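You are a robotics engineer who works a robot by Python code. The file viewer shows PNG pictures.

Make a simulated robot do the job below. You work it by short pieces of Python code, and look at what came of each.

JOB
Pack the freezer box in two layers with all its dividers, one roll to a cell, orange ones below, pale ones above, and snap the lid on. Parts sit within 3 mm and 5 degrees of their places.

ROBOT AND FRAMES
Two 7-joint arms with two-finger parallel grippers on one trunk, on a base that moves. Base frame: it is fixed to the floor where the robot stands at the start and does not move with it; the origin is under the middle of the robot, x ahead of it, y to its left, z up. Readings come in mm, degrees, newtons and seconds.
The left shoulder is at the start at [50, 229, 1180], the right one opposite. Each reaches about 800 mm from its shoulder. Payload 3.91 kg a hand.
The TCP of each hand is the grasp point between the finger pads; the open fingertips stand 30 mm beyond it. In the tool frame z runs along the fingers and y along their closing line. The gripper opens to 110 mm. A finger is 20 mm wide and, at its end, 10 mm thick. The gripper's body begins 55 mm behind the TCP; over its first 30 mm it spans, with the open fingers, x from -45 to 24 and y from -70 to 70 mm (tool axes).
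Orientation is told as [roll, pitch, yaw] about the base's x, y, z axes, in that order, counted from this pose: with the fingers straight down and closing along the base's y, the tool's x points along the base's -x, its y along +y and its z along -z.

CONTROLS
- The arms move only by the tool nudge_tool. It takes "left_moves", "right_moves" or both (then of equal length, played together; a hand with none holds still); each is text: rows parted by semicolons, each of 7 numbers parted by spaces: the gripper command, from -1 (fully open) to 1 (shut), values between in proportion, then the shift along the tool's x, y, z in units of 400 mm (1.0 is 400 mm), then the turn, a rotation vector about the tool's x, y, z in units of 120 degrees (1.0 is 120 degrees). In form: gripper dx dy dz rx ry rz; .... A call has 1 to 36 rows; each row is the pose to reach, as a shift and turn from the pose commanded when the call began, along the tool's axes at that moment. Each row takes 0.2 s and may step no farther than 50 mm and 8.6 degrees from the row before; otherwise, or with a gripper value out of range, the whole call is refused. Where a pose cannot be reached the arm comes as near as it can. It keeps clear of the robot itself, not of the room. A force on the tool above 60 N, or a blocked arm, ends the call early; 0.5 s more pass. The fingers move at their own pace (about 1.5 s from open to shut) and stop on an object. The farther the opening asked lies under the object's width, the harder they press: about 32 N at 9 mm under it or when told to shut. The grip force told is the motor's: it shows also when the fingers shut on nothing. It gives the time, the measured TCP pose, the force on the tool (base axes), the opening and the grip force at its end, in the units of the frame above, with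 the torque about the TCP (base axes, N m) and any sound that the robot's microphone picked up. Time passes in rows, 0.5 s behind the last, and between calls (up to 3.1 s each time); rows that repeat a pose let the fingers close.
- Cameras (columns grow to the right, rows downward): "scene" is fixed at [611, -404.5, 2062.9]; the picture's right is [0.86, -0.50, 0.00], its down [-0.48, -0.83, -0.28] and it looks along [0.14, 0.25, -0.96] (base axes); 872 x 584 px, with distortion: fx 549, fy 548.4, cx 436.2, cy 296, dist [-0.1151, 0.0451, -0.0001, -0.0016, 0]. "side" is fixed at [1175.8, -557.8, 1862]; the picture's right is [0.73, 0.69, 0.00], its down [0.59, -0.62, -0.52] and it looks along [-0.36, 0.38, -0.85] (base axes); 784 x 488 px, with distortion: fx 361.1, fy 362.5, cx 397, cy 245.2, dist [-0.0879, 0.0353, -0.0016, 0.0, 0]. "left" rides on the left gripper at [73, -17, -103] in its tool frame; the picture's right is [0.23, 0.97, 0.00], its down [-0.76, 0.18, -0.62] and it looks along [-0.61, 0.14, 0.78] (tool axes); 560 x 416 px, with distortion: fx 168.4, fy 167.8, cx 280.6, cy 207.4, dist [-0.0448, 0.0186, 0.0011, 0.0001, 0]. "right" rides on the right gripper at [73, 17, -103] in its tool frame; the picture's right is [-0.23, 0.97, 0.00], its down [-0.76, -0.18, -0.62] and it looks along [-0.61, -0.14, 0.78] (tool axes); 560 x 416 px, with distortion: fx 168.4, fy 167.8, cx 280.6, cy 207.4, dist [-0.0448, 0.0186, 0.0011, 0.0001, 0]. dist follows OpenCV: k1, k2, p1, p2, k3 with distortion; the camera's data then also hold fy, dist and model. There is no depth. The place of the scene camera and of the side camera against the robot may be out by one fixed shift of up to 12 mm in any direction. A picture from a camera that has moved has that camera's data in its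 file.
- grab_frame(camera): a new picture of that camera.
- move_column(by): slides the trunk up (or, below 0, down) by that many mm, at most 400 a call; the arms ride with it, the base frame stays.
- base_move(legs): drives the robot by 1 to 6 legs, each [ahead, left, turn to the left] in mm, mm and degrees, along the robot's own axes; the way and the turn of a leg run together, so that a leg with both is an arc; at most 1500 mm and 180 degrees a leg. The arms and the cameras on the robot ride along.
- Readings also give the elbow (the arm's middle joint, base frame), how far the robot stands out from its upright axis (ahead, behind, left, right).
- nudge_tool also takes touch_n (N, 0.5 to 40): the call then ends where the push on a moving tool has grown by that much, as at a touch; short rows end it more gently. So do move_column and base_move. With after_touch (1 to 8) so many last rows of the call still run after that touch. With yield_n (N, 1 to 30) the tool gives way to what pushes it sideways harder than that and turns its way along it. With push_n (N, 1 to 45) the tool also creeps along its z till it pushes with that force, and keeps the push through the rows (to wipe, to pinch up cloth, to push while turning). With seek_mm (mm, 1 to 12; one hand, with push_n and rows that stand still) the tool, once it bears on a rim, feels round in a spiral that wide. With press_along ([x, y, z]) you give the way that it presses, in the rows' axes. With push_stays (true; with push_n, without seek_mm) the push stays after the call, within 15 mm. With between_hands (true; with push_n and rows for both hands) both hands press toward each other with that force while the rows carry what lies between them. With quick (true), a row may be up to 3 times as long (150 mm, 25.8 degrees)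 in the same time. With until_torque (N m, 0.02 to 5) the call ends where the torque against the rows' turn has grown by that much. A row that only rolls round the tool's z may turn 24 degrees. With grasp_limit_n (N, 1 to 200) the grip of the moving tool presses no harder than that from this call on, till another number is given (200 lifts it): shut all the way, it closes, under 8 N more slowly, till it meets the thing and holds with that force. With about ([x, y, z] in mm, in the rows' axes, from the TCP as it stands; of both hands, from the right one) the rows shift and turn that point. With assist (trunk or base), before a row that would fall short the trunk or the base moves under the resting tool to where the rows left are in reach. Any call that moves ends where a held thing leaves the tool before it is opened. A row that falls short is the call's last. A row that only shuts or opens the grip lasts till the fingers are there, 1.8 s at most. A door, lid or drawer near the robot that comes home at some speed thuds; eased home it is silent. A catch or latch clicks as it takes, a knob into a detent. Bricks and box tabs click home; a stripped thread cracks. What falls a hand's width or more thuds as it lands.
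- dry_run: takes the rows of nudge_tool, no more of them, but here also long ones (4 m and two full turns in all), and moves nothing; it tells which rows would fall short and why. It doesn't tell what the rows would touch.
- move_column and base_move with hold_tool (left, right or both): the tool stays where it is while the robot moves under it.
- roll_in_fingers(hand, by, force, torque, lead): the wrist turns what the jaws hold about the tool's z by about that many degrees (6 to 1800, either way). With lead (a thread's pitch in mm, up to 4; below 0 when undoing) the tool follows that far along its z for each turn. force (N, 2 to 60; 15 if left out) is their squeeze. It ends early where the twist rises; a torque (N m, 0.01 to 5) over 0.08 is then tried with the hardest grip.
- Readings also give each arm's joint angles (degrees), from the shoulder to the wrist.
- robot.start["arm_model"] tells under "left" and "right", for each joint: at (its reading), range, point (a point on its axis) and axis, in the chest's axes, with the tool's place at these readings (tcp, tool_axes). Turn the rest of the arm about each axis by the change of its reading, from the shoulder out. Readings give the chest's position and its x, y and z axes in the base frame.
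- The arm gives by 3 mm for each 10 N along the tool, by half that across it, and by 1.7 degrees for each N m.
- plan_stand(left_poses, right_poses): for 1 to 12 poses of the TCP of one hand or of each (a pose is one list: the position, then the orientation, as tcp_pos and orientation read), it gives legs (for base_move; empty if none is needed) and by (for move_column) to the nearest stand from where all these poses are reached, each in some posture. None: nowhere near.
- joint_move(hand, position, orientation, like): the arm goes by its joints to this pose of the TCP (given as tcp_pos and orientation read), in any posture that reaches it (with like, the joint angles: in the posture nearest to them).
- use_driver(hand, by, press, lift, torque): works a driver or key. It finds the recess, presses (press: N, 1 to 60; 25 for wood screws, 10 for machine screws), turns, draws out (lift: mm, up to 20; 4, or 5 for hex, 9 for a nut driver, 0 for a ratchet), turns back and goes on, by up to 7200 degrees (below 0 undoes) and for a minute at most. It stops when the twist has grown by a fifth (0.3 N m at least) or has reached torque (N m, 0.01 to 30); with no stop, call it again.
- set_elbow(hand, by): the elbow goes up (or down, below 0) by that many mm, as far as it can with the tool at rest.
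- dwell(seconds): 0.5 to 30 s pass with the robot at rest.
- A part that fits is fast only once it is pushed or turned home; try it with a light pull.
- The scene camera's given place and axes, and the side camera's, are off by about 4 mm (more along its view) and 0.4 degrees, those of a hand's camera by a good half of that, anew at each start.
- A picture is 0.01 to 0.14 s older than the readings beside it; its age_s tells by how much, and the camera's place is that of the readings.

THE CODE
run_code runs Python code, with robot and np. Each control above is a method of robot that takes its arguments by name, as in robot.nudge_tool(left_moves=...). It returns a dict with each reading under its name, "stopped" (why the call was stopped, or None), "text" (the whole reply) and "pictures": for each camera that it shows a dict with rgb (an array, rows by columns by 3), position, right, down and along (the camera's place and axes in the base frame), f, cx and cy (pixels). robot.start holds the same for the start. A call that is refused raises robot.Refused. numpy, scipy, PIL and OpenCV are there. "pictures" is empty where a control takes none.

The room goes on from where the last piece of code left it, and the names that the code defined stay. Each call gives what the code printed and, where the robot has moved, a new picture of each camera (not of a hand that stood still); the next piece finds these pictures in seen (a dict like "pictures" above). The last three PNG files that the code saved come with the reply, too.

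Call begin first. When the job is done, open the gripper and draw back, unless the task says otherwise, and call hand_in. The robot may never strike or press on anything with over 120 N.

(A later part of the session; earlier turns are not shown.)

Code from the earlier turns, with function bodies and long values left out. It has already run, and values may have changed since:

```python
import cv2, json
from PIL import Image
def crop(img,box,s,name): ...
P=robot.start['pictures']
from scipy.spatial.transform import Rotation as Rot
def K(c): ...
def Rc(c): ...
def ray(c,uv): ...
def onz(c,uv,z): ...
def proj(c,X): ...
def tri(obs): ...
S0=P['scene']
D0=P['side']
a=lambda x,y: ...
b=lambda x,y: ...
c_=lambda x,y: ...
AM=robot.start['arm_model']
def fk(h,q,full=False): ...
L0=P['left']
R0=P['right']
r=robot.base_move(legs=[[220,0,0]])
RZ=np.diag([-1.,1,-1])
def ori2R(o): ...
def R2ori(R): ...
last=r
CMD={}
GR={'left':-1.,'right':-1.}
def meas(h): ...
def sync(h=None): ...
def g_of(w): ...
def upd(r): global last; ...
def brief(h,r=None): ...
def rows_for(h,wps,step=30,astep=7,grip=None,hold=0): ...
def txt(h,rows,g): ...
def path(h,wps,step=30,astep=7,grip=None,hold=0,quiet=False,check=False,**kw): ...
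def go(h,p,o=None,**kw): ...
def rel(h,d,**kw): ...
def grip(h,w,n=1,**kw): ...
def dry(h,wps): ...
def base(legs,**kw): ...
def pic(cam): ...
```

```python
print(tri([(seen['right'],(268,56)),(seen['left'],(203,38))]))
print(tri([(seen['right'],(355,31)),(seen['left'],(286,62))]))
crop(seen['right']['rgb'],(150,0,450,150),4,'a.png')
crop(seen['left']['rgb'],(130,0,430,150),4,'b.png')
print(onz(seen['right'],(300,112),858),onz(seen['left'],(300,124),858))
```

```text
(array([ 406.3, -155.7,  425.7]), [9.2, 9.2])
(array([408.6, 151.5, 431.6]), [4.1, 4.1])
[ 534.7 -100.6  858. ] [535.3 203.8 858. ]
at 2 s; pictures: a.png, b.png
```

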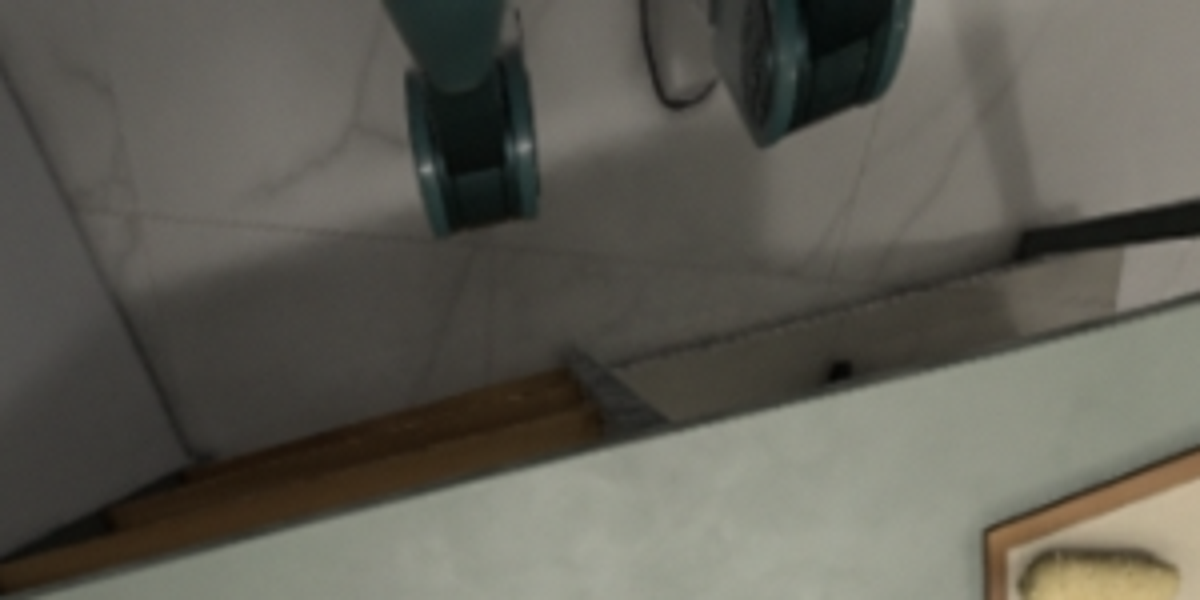

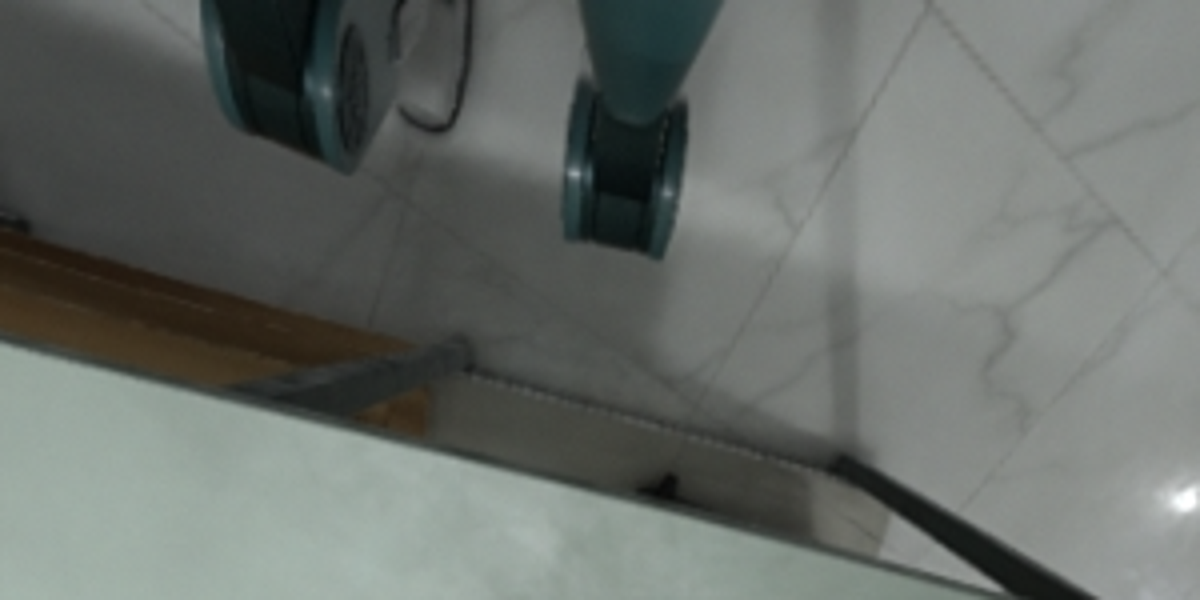

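```python
r=upd(robot.move_column(by=60));sync();print(r['text'])
a_=pic('right');b_=pic('left')
crop(a_['rgb'],(150,0,450,150),4,'a.png')
crop(b_['rgb'],(130,0,430,150),4,'b.png')
```

```text
time: 3.3
left_tcp_pos: [534.1, 158.6, 1221.2]
left_orientation: [-0.2, 0.0, -0.1]
left_force: [0.0, -0.5, -0.1]
left_wrist_torque: [0.0, 0.0, 0.0]
left_width: 110.1
left_grip_force: 0.1
left_joint angles: [112.8, 47.5, -78.4, 123.9, -60.5, 103.8, -98.2]
left_elbow: [475.4, 441.4, 1327.7]
right_tcp_pos: [543.7, -142.3, 1205.0]
right_orientation: [-0.1, 0.1, -0.2]
right_force: [1.1, -0.2, 0.8]
right_wrist_torque: [-0.03, 0.05, 0.0]
right_width: 110.0
right_grip_force: 0.0
right_joint angles: [94.0, 39.1, -61.1, 122.8, -69.0, 114.1, -90.9]
right_elbow: [518.7, -411.7, 1264.5]
trunk travel left (down, up): [-460.0, 43.0]
robot x, y, heading: [219.5, 0.5, 0.0]
stands out: [375.0, 295.0, 508.0, 480.0]
chest position: [221.2, -1.0, 1239.0]
chest axes: [[1.0, -0.0031, -0.0003], [0.0031, 1.0, 0.0], [0.0003, 0.0, 1.0]]
at 3 s; pictures: scene, right, left, side, a.png, b.png
```

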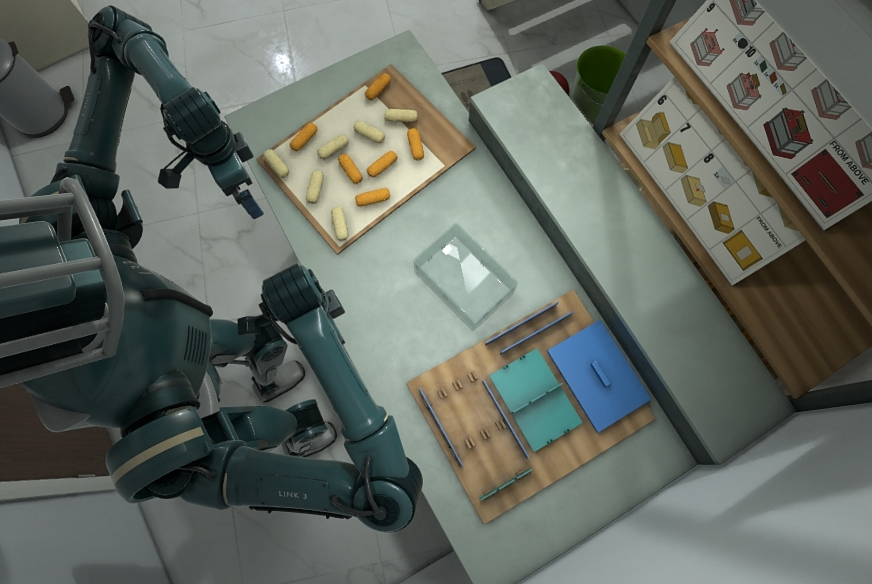

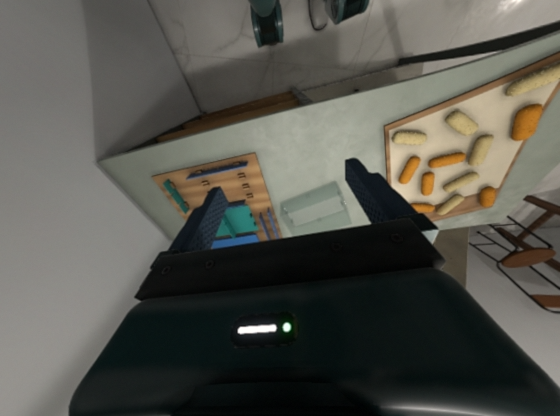

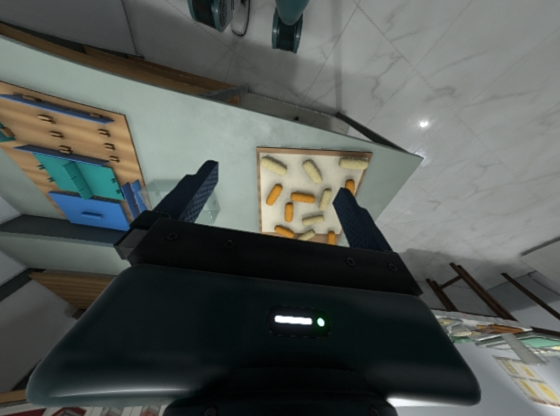

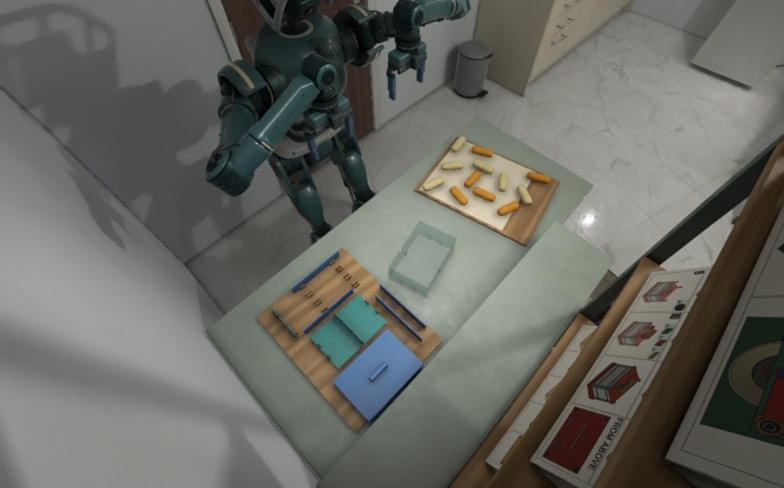

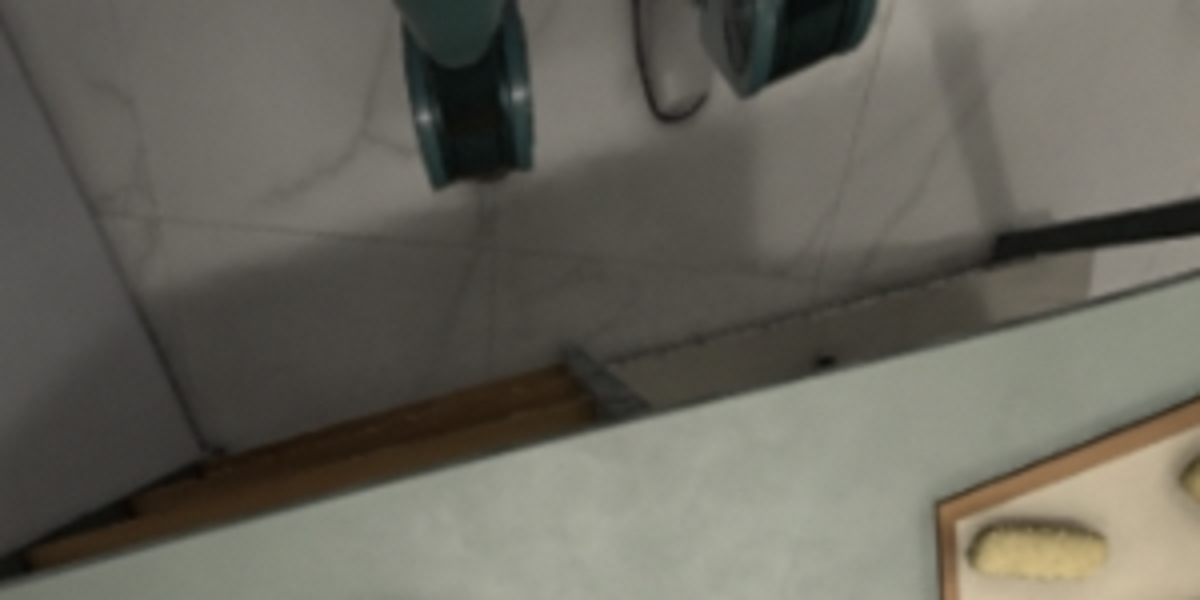

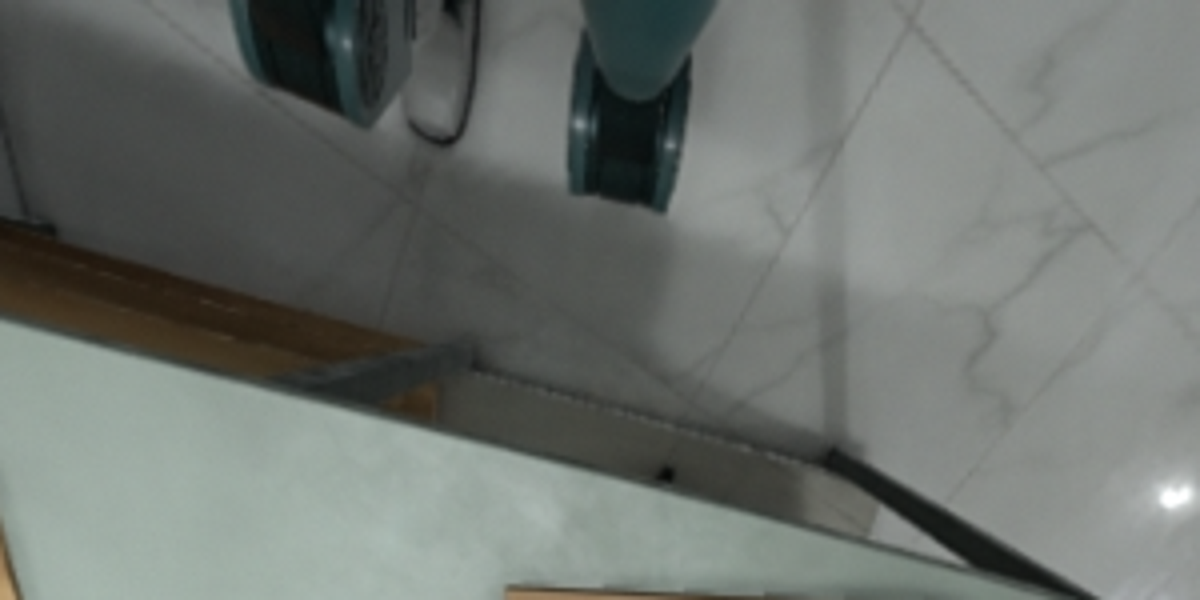

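```python
print(tri([(a_,(270,45)),(b_,(209,27))]))
base([[125,-50,0]])
brief('right');brief('left')
dry('right',[([700,-400,1050],[0,0,0]),([800,-400,1020],[0,0,0]),([900,-330,1020],[0,0,0]),([860,-100,1020],[0,0,13]),([860,-100,920],[0,0,103]),([860,-100,920],[0,0,13]),([860,-100,920],[0,0,-77])])
```

```text
(array([ 373.7, -140.9,  461.4]), [5.0, 5.0])
stopped in leg 1: the robot was blocked (the scanner: something stands in the base's way); the commanded pose is now the measured one [247.2, -8.0, -0.1] [244.6, -10.0, 1239.1] [375.0, 295.0, 508.0, 480.0]
right p [567.9, -151.6, 1206.4] o [-0.1, 0.1, -0.2] F [0.3, -0.1, -0.6] T [0.0, -0.01, -0.03] w 110.0 g 0.1 | stop: stopped in leg 1: the robot was blocked (the scanner: something stands in the base's way); the commanded pose is now the measured one ['stops so far: 1', "stopped in leg 1: the robot was blocked (the scanner: something stands in the base's way); the commanded pose is now the measured one"]
left p [558.9, 149.6, 1222.2] o [-0.2, 0.0, -0.1] F [-0.4, -0.6, -0.1] T [-0.04, 0.05, 0.03] w 110.1 g 0.2 | stop: stopped in leg 1: the robot was blocked (the scanner: something stands in the base's way); the commanded pose is now the measured one ['stops so far: 1', "stopped in leg 1: the robot was blocked (the scanner: something stands in the base's way); the commanded pose is now the measured one"]
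right hand would fall short: row 3, 5, 6 (row 3: joint 7 at its end (1 is at the shoulder); short by 24.0 mm and 0.0 degrees; another posture of the arm reaches the last pose; with assist the robot looks for a place from which the rows are in reach)
at 6 s; pictures: scene, right, left, side
```

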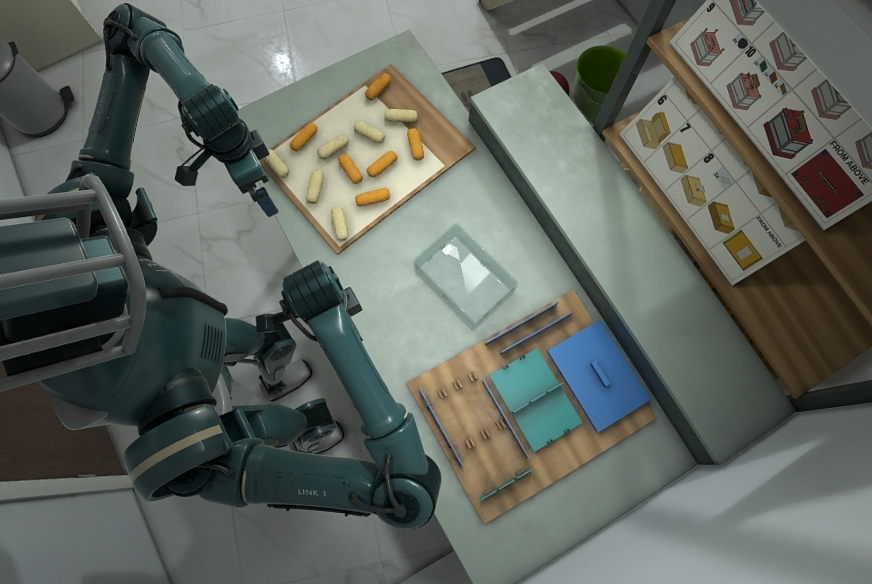

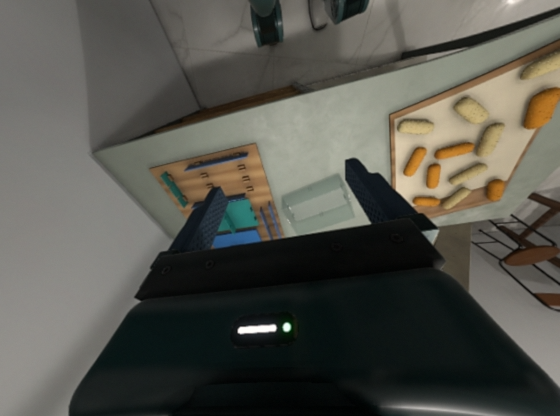

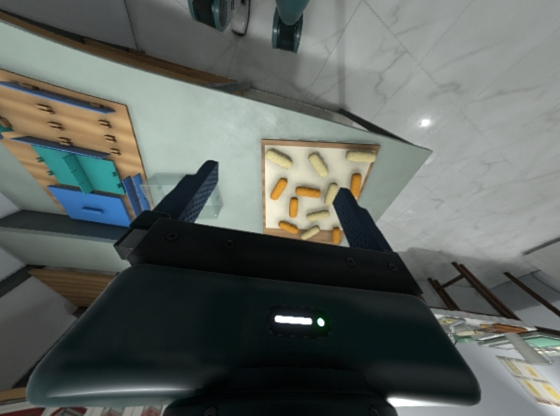

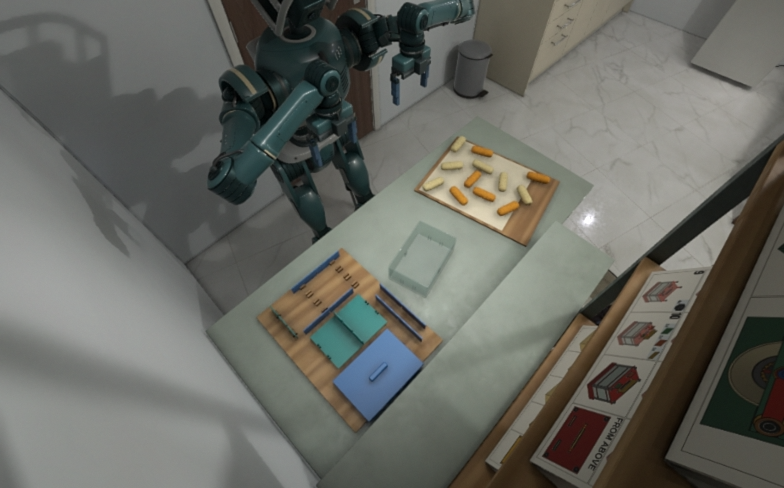

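```python
base([[-12,-70,0],[0,0,45]])
brief('right');brief('left');print(last['right_joint angles'])
```

```text
None [231.1, -84.0, 45.6] [232.2, -80.9, 1238.7] [375.0, 295.0, 508.0, 480.0]
right p [558.0, 53.3, 1205.2] o [-0.1, 0.0, 45.6] F [0.2, 0.6, 0.3] T [-0.01, 0.0, -0.01] w 110.0 g 0.1 | stop: None ['stops so far: 1']
left p [338.1, 255.6, 1220.9] o [-0.1, 0.0, 45.8] F [0.7, 0.5, -0.3] T [-0.03, -0.02, 0.01] w 110.1 g 0.2 | stop: None ['stops so far: 1']
[94.1, 39.0, -61.1, 122.8, -68.9, 114.1, -90.9]
at 10 s; pictures: scene, right, left, side
```

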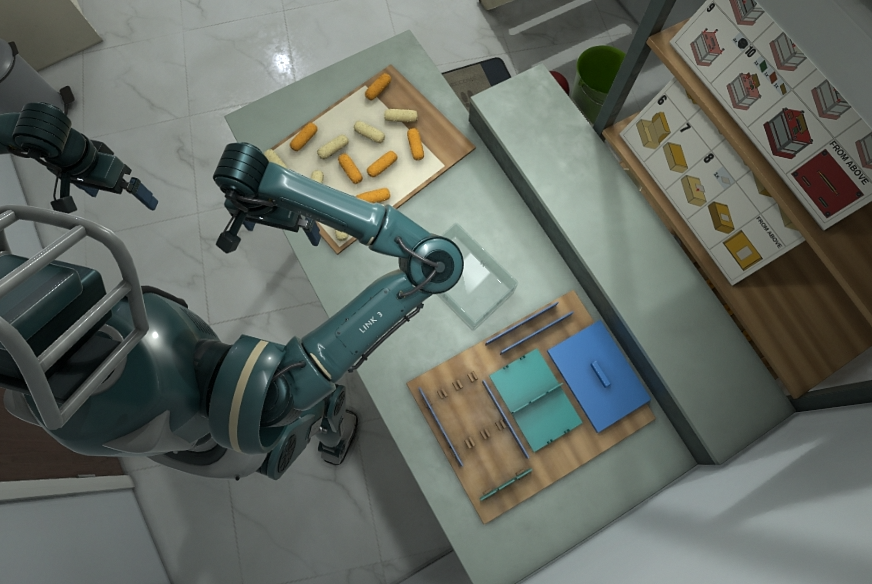

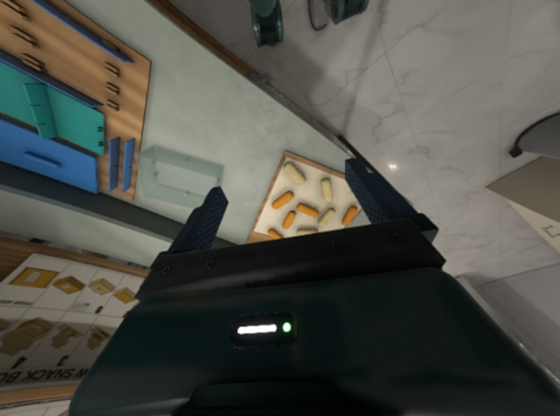

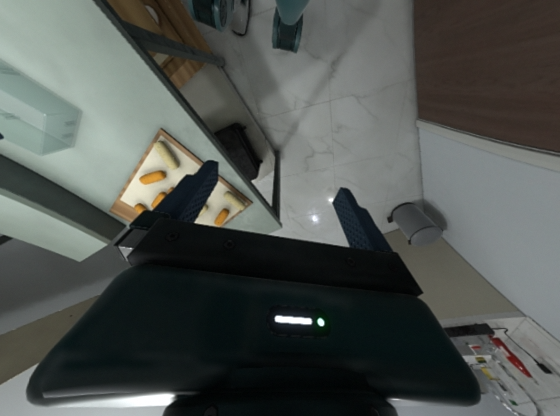

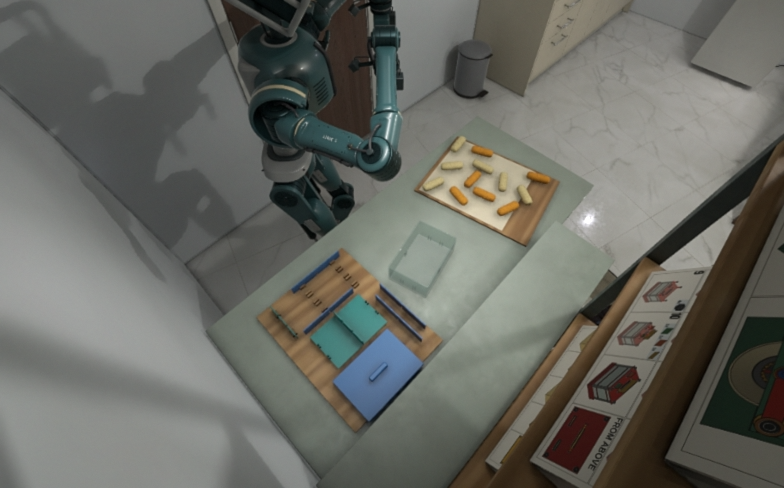

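```python
dry('right',[([880,-100,1020],[0,0,13]),([860,-100,920],[0,0,103]),([860,-100,920],[0,0,13]),([860,-100,920],[0,0,-77]),([705,-527,1000],[0,0,0]),([705,-527,900],[0,0,0]),([650,-400,900],[0,0,-90]),([930,-290,900],[0,0,0])])
go('right',[880,-100,1030],[0,0,13]);print(last['right_joint angles'],last['right_elbow'],last['chest position'])
V={}
V['box1']=pic('right');crop(V['box1']['rgb'],(130,40,430,260),4,'a.png')
```

```text
right hand would fall short: row 2, 3, 5, 6 (row 2: joint 7 at its end (1 is at the shoulder); short by 55.0 mm and 50.0 degrees; another posture of the arm reaches the last pose; with assist the robot looks for a place from which the rows are in reach)
right p [883.2, -99.9, 1029.2] o [0.0, 0.1, 13.2] F [0.0, -0.3, 1.0] T [-0.02, -0.01, -0.01] w 110.0 g 0.1 | stop: None ["right joints allow a turn about the tool's z of: [300.0, -30.0]", 'stops so far: 1']
[79.9, 75.8, -82.2, 88.5, -92.3, 88.0, -135.0] [707.0, -345.0, 1229.1] [231.6, -80.8, 1244.9]
at 13 s; pictures: scene, right, side, a.png
```

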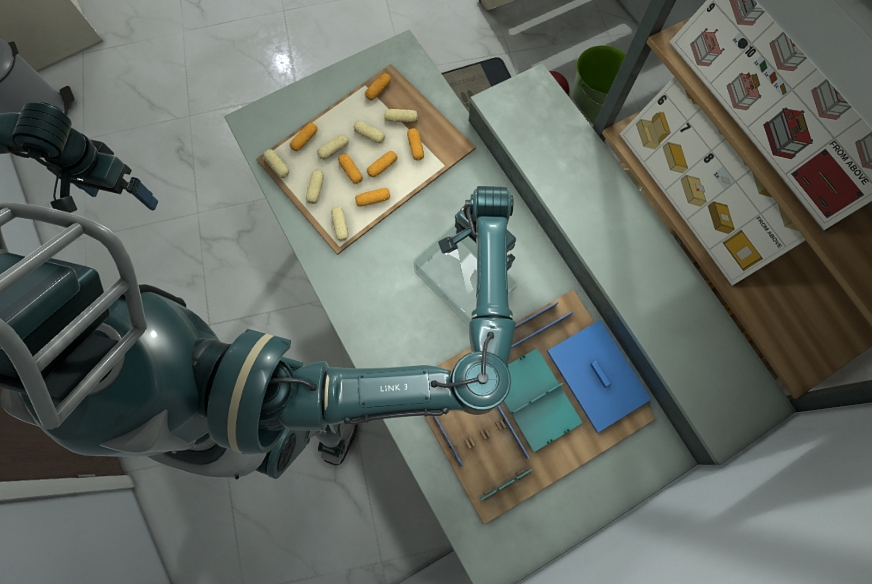

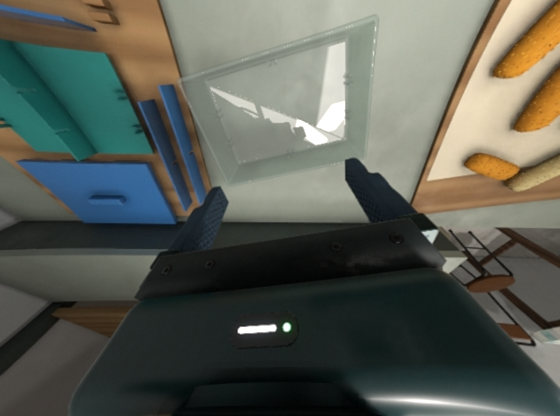

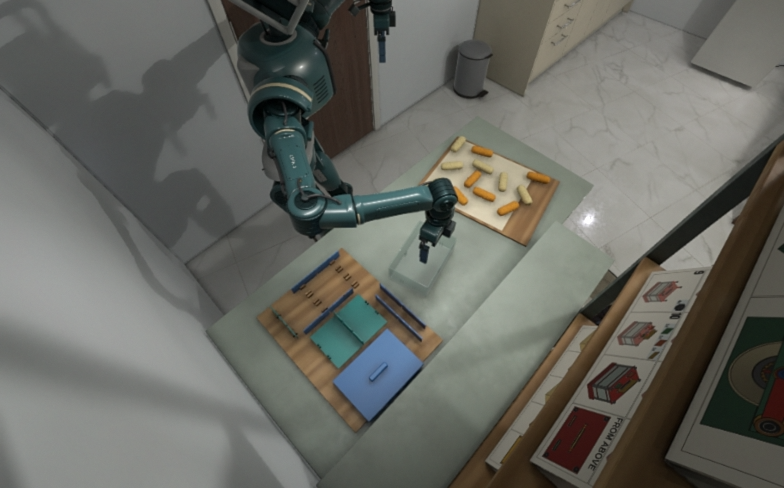

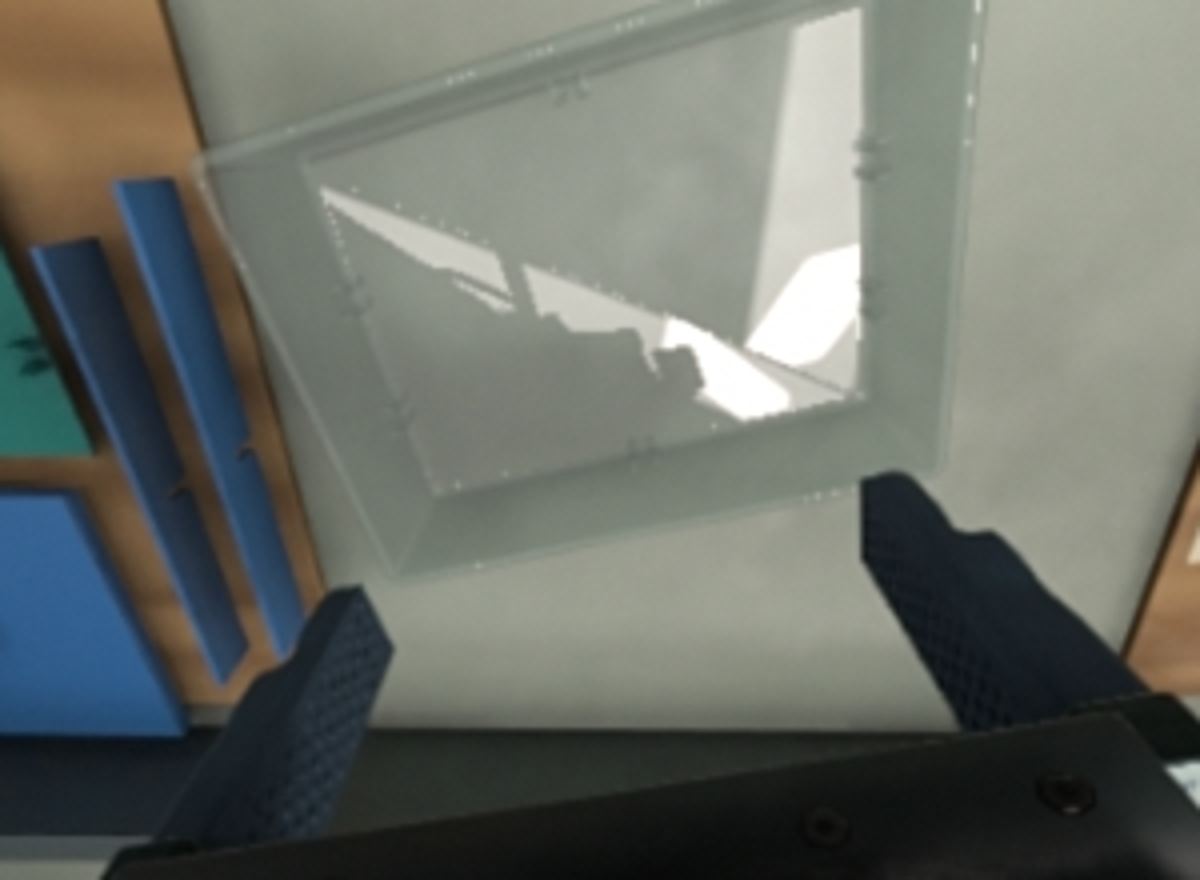

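```python
def shot(name,h='right'):
    r=robot.grab_frame(camera=h);upd({k:v for k,v in r.items() if k!='pictures'})
    c=dict(r['pictures'][h]);c['tcp']=meas(h);V[name]=c;return c
r=robot.grab_frame(camera='right');print(r.keys())
def goc(h,p,o=None,tol=0.8,**kw):
    q=kw.pop('quiet',False)
    o=CMD[h][1] if o is None else o
    r=go(h,p,o,quiet=True,**kw)
    if r['stopped']: brief(h);return r
    pm,Rm=meas(h)
    if np.linalg.norm(pm-np.array(p))>tol:
        sync(h); r=go(h,p,o,quiet=True,step=10)
    if not q: brief(h)
    return r
sync('right')
BC=np.array([858,-103.])
for yaw in [13,-32,-77,-122,-167]:
    d=np.array([np.cos(np.radians(yaw)),np.sin(np.radians(yaw))])
    xy=BC+d*30
    go('right',[*xy,985],[0,0,yaw]);shot('box%d'%yaw)
def sheet(names,box,s,fn,cols=2):
    ims=[np.array(Image.fromarray(V[n]['rgb']).crop(box).resize((int((box[2]-box[0])*s),int((box[3]-box[1])*s)),Image.BICUBIC)) for n in names]
    while len(ims)%cols: ims.append(np.zeros_like(ims[0]))
    Image.fromarray(np.vstack([np.hstack(ims[i:i+cols]) for i in range(0,len(ims),cols)])).save(fn)
sheet(['box13'],(120,0,460,230),4,'a.png',1)
sheet(['box-77'],(120,0,460,230),4,'b.png',1)
sheet(['box-167'],(120,0,460,230),4,'c.png',1)
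```

```text
dict_keys(['stopped', 'text', 'taken', 'pictures'])
right p [887.5, -96.1, 984.6] o [-0.1, 0.0, 12.7] F [-1.3, -0.7, 0.3] T [-0.02, 0.02, 0.01] w 110.0 g 0.0 | stop: None ["right joints allow a turn about the tool's z of: [300.0, -30.0]", 'stops so far: 1']
right p [880.6, -119.4, 983.9] o [-0.1, -0.2, -32.1] F [-0.7, -0.4, 0.0] T [0.0, 0.0, 0.0] w 110.0 g 0.1 | stop: None ["right joints allow a turn about the tool's z of: [260.0, -80.0]", 'stops so far: 1']
right p [862.6, -132.4, 985.3] o [0.1, -0.3, -77.2] F [-0.7, -0.1, -0.3] T [0.01, 0.01, -0.04] w 110.0 g 0.1 | stop: None ["right joints allow a turn about the tool's z of: [210.0, -120.0]", 'stops so far: 1']
right p [841.1, -128.5, 986.0] o [0.0, 0.3, -122.3] F [-0.1, 0.3, 0.3] T [0.0, 0.04, -0.02] w 110.0 g 0.1 | stop: None ["right joints allow a turn about the tool's z of: [160.0, -170.0]", 'stops so far: 1']
right p [826.7, -110.7, 985.8] o [-0.3, 0.1, -167.2] F [-0.3, -1.0, -0.3] T [0.0, 0.05, -0.03] w 110.0 g 0.0 | stop: None ["right joints allow a turn about the tool's z of: [110.0, -220.0]", 'stops so far: 1']
at 21 s; pictures: scene, right, side, a.png, b.png, c.png
```

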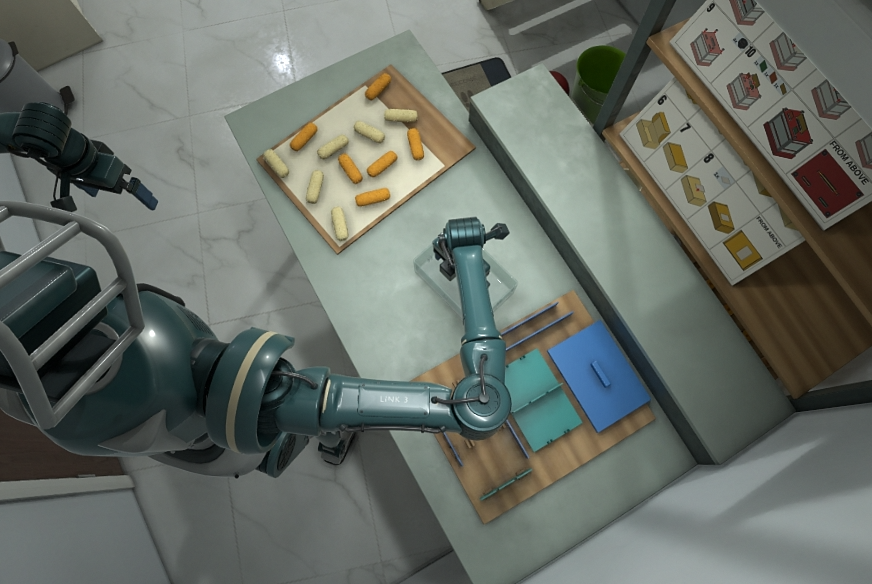

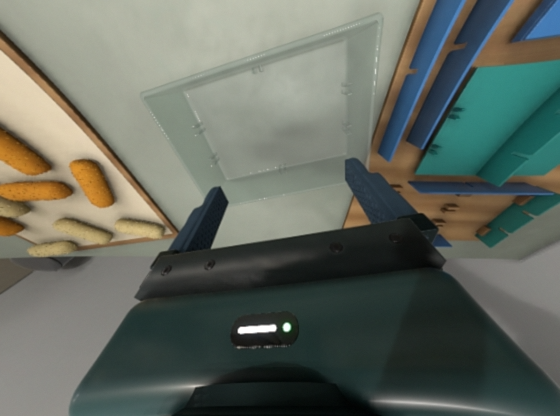

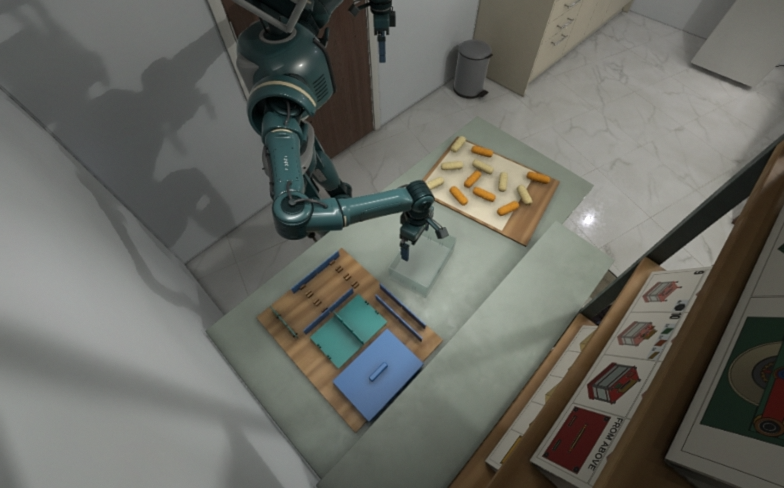

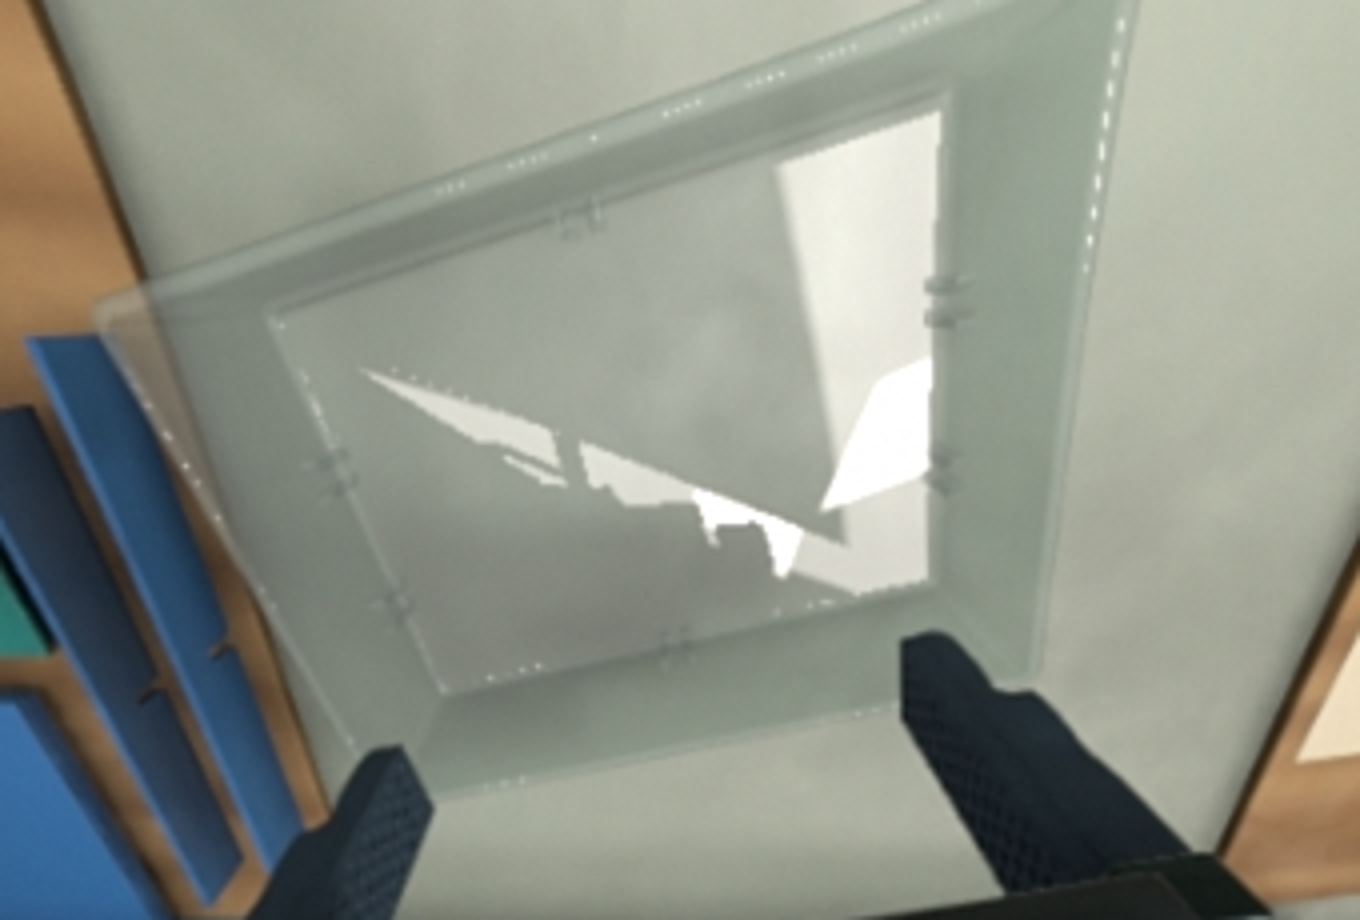

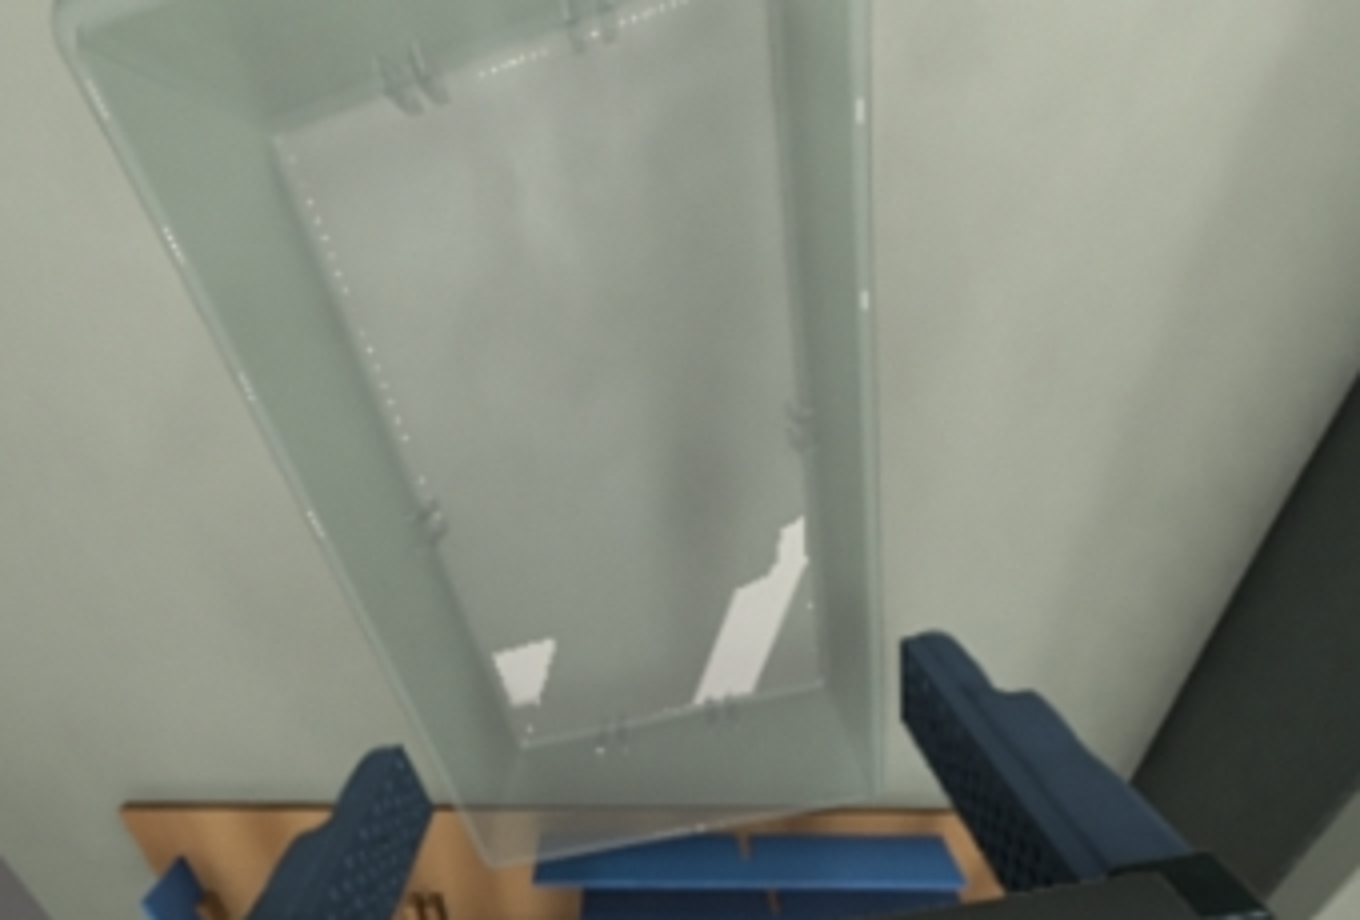

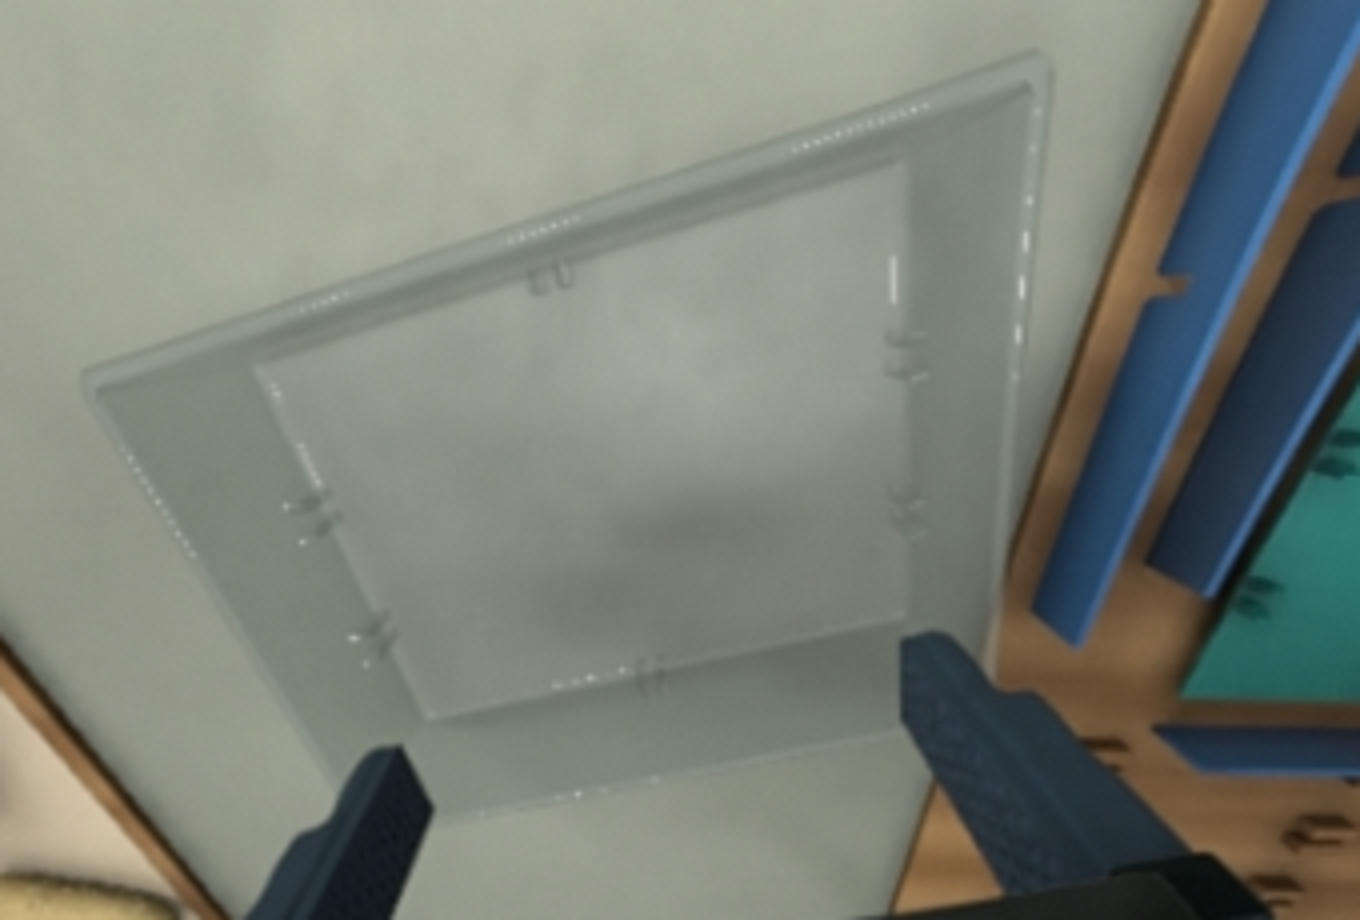

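```python
LOG=[]
def view(name,p,o):
    r=go('right',p,o,quiet=True)
    d=meas('right')[0]-CMD['right'][0];LOG.append((CMD['right'][0].copy(),d))
    c=shot(name);c['cmd']=(CMD['right'][0].copy(),CMD['right'][1].copy());print(name,d,last['right_orientation'],r['stopped'],last['right_joint angles'],last['chest position'])
view('p1',[900,-300,985],[0,0,-167])
view('p2',[910,-330,965],[0,0,-90])
view('p3',[850,-430,965],[0,0,-90])
view('p4',[720,-420,965],[0,0,-90])
view('p5',[705,-540,955],[0,0,-90])
view('p6',[725,-520,955],[0,0,-45])
sheet(['p1','p2'],(60,0,500,240),2.6,'a.png',1)
sheet(['p3','p4'],(60,0,500,240),2.6,'b.png',1)
sheet(['p5','p6'],(60,0,500,240),2.6,'c.png',1)
```

```text
p1 [-2.8 -0.5  0.3] [-0.4, -0.1, -166.9] None [59.9, 97.4, -78.0, 83.3, -83.5, 72.6, 17.9] [232.6, -80.3, 1250.2]
p2 [-3.3 -1.2  1.4] [-0.1, 0.2, -90.2] None [55.8, 96.7, -78.9, 77.1, -80.4, 68.6, -65.3] [232.6, -80.4, 1250.2]
p3 [-4.7 -1.2 -0.4] [-0.1, 0.3, -90.3] None [60.1, 111.8, -93.1, 83.6, -73.7, 61.0, -76.8] [231.6, -79.8, 1248.3]
p4 [-4.2 -1.3 -1.3] [0.2, 0.0, -90.3] None [57.1, 130.6, -100.7, 113.2, -82.2, 48.9, -66.4] [232.9, -80.0, 1250.6]
p5 [-4.4  1.2 -1.8] [0.1, 0.2, -90.2] None [64.8, 134.6, -111.2, 94.8, -71.1, 50.8, -94.2] [231.6, -80.3, 1247.9]
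p6 [-2.   0.1 -0.1] [0.0, 0.0, -45.1] None [70.6, 132.6, -109.9, 94.9, -77.5, 55.4, -133.3] [232.2, -81.6, 1253.3]
at 31 s; pictures: scene, right, side, a.png, b.png, c.png
```

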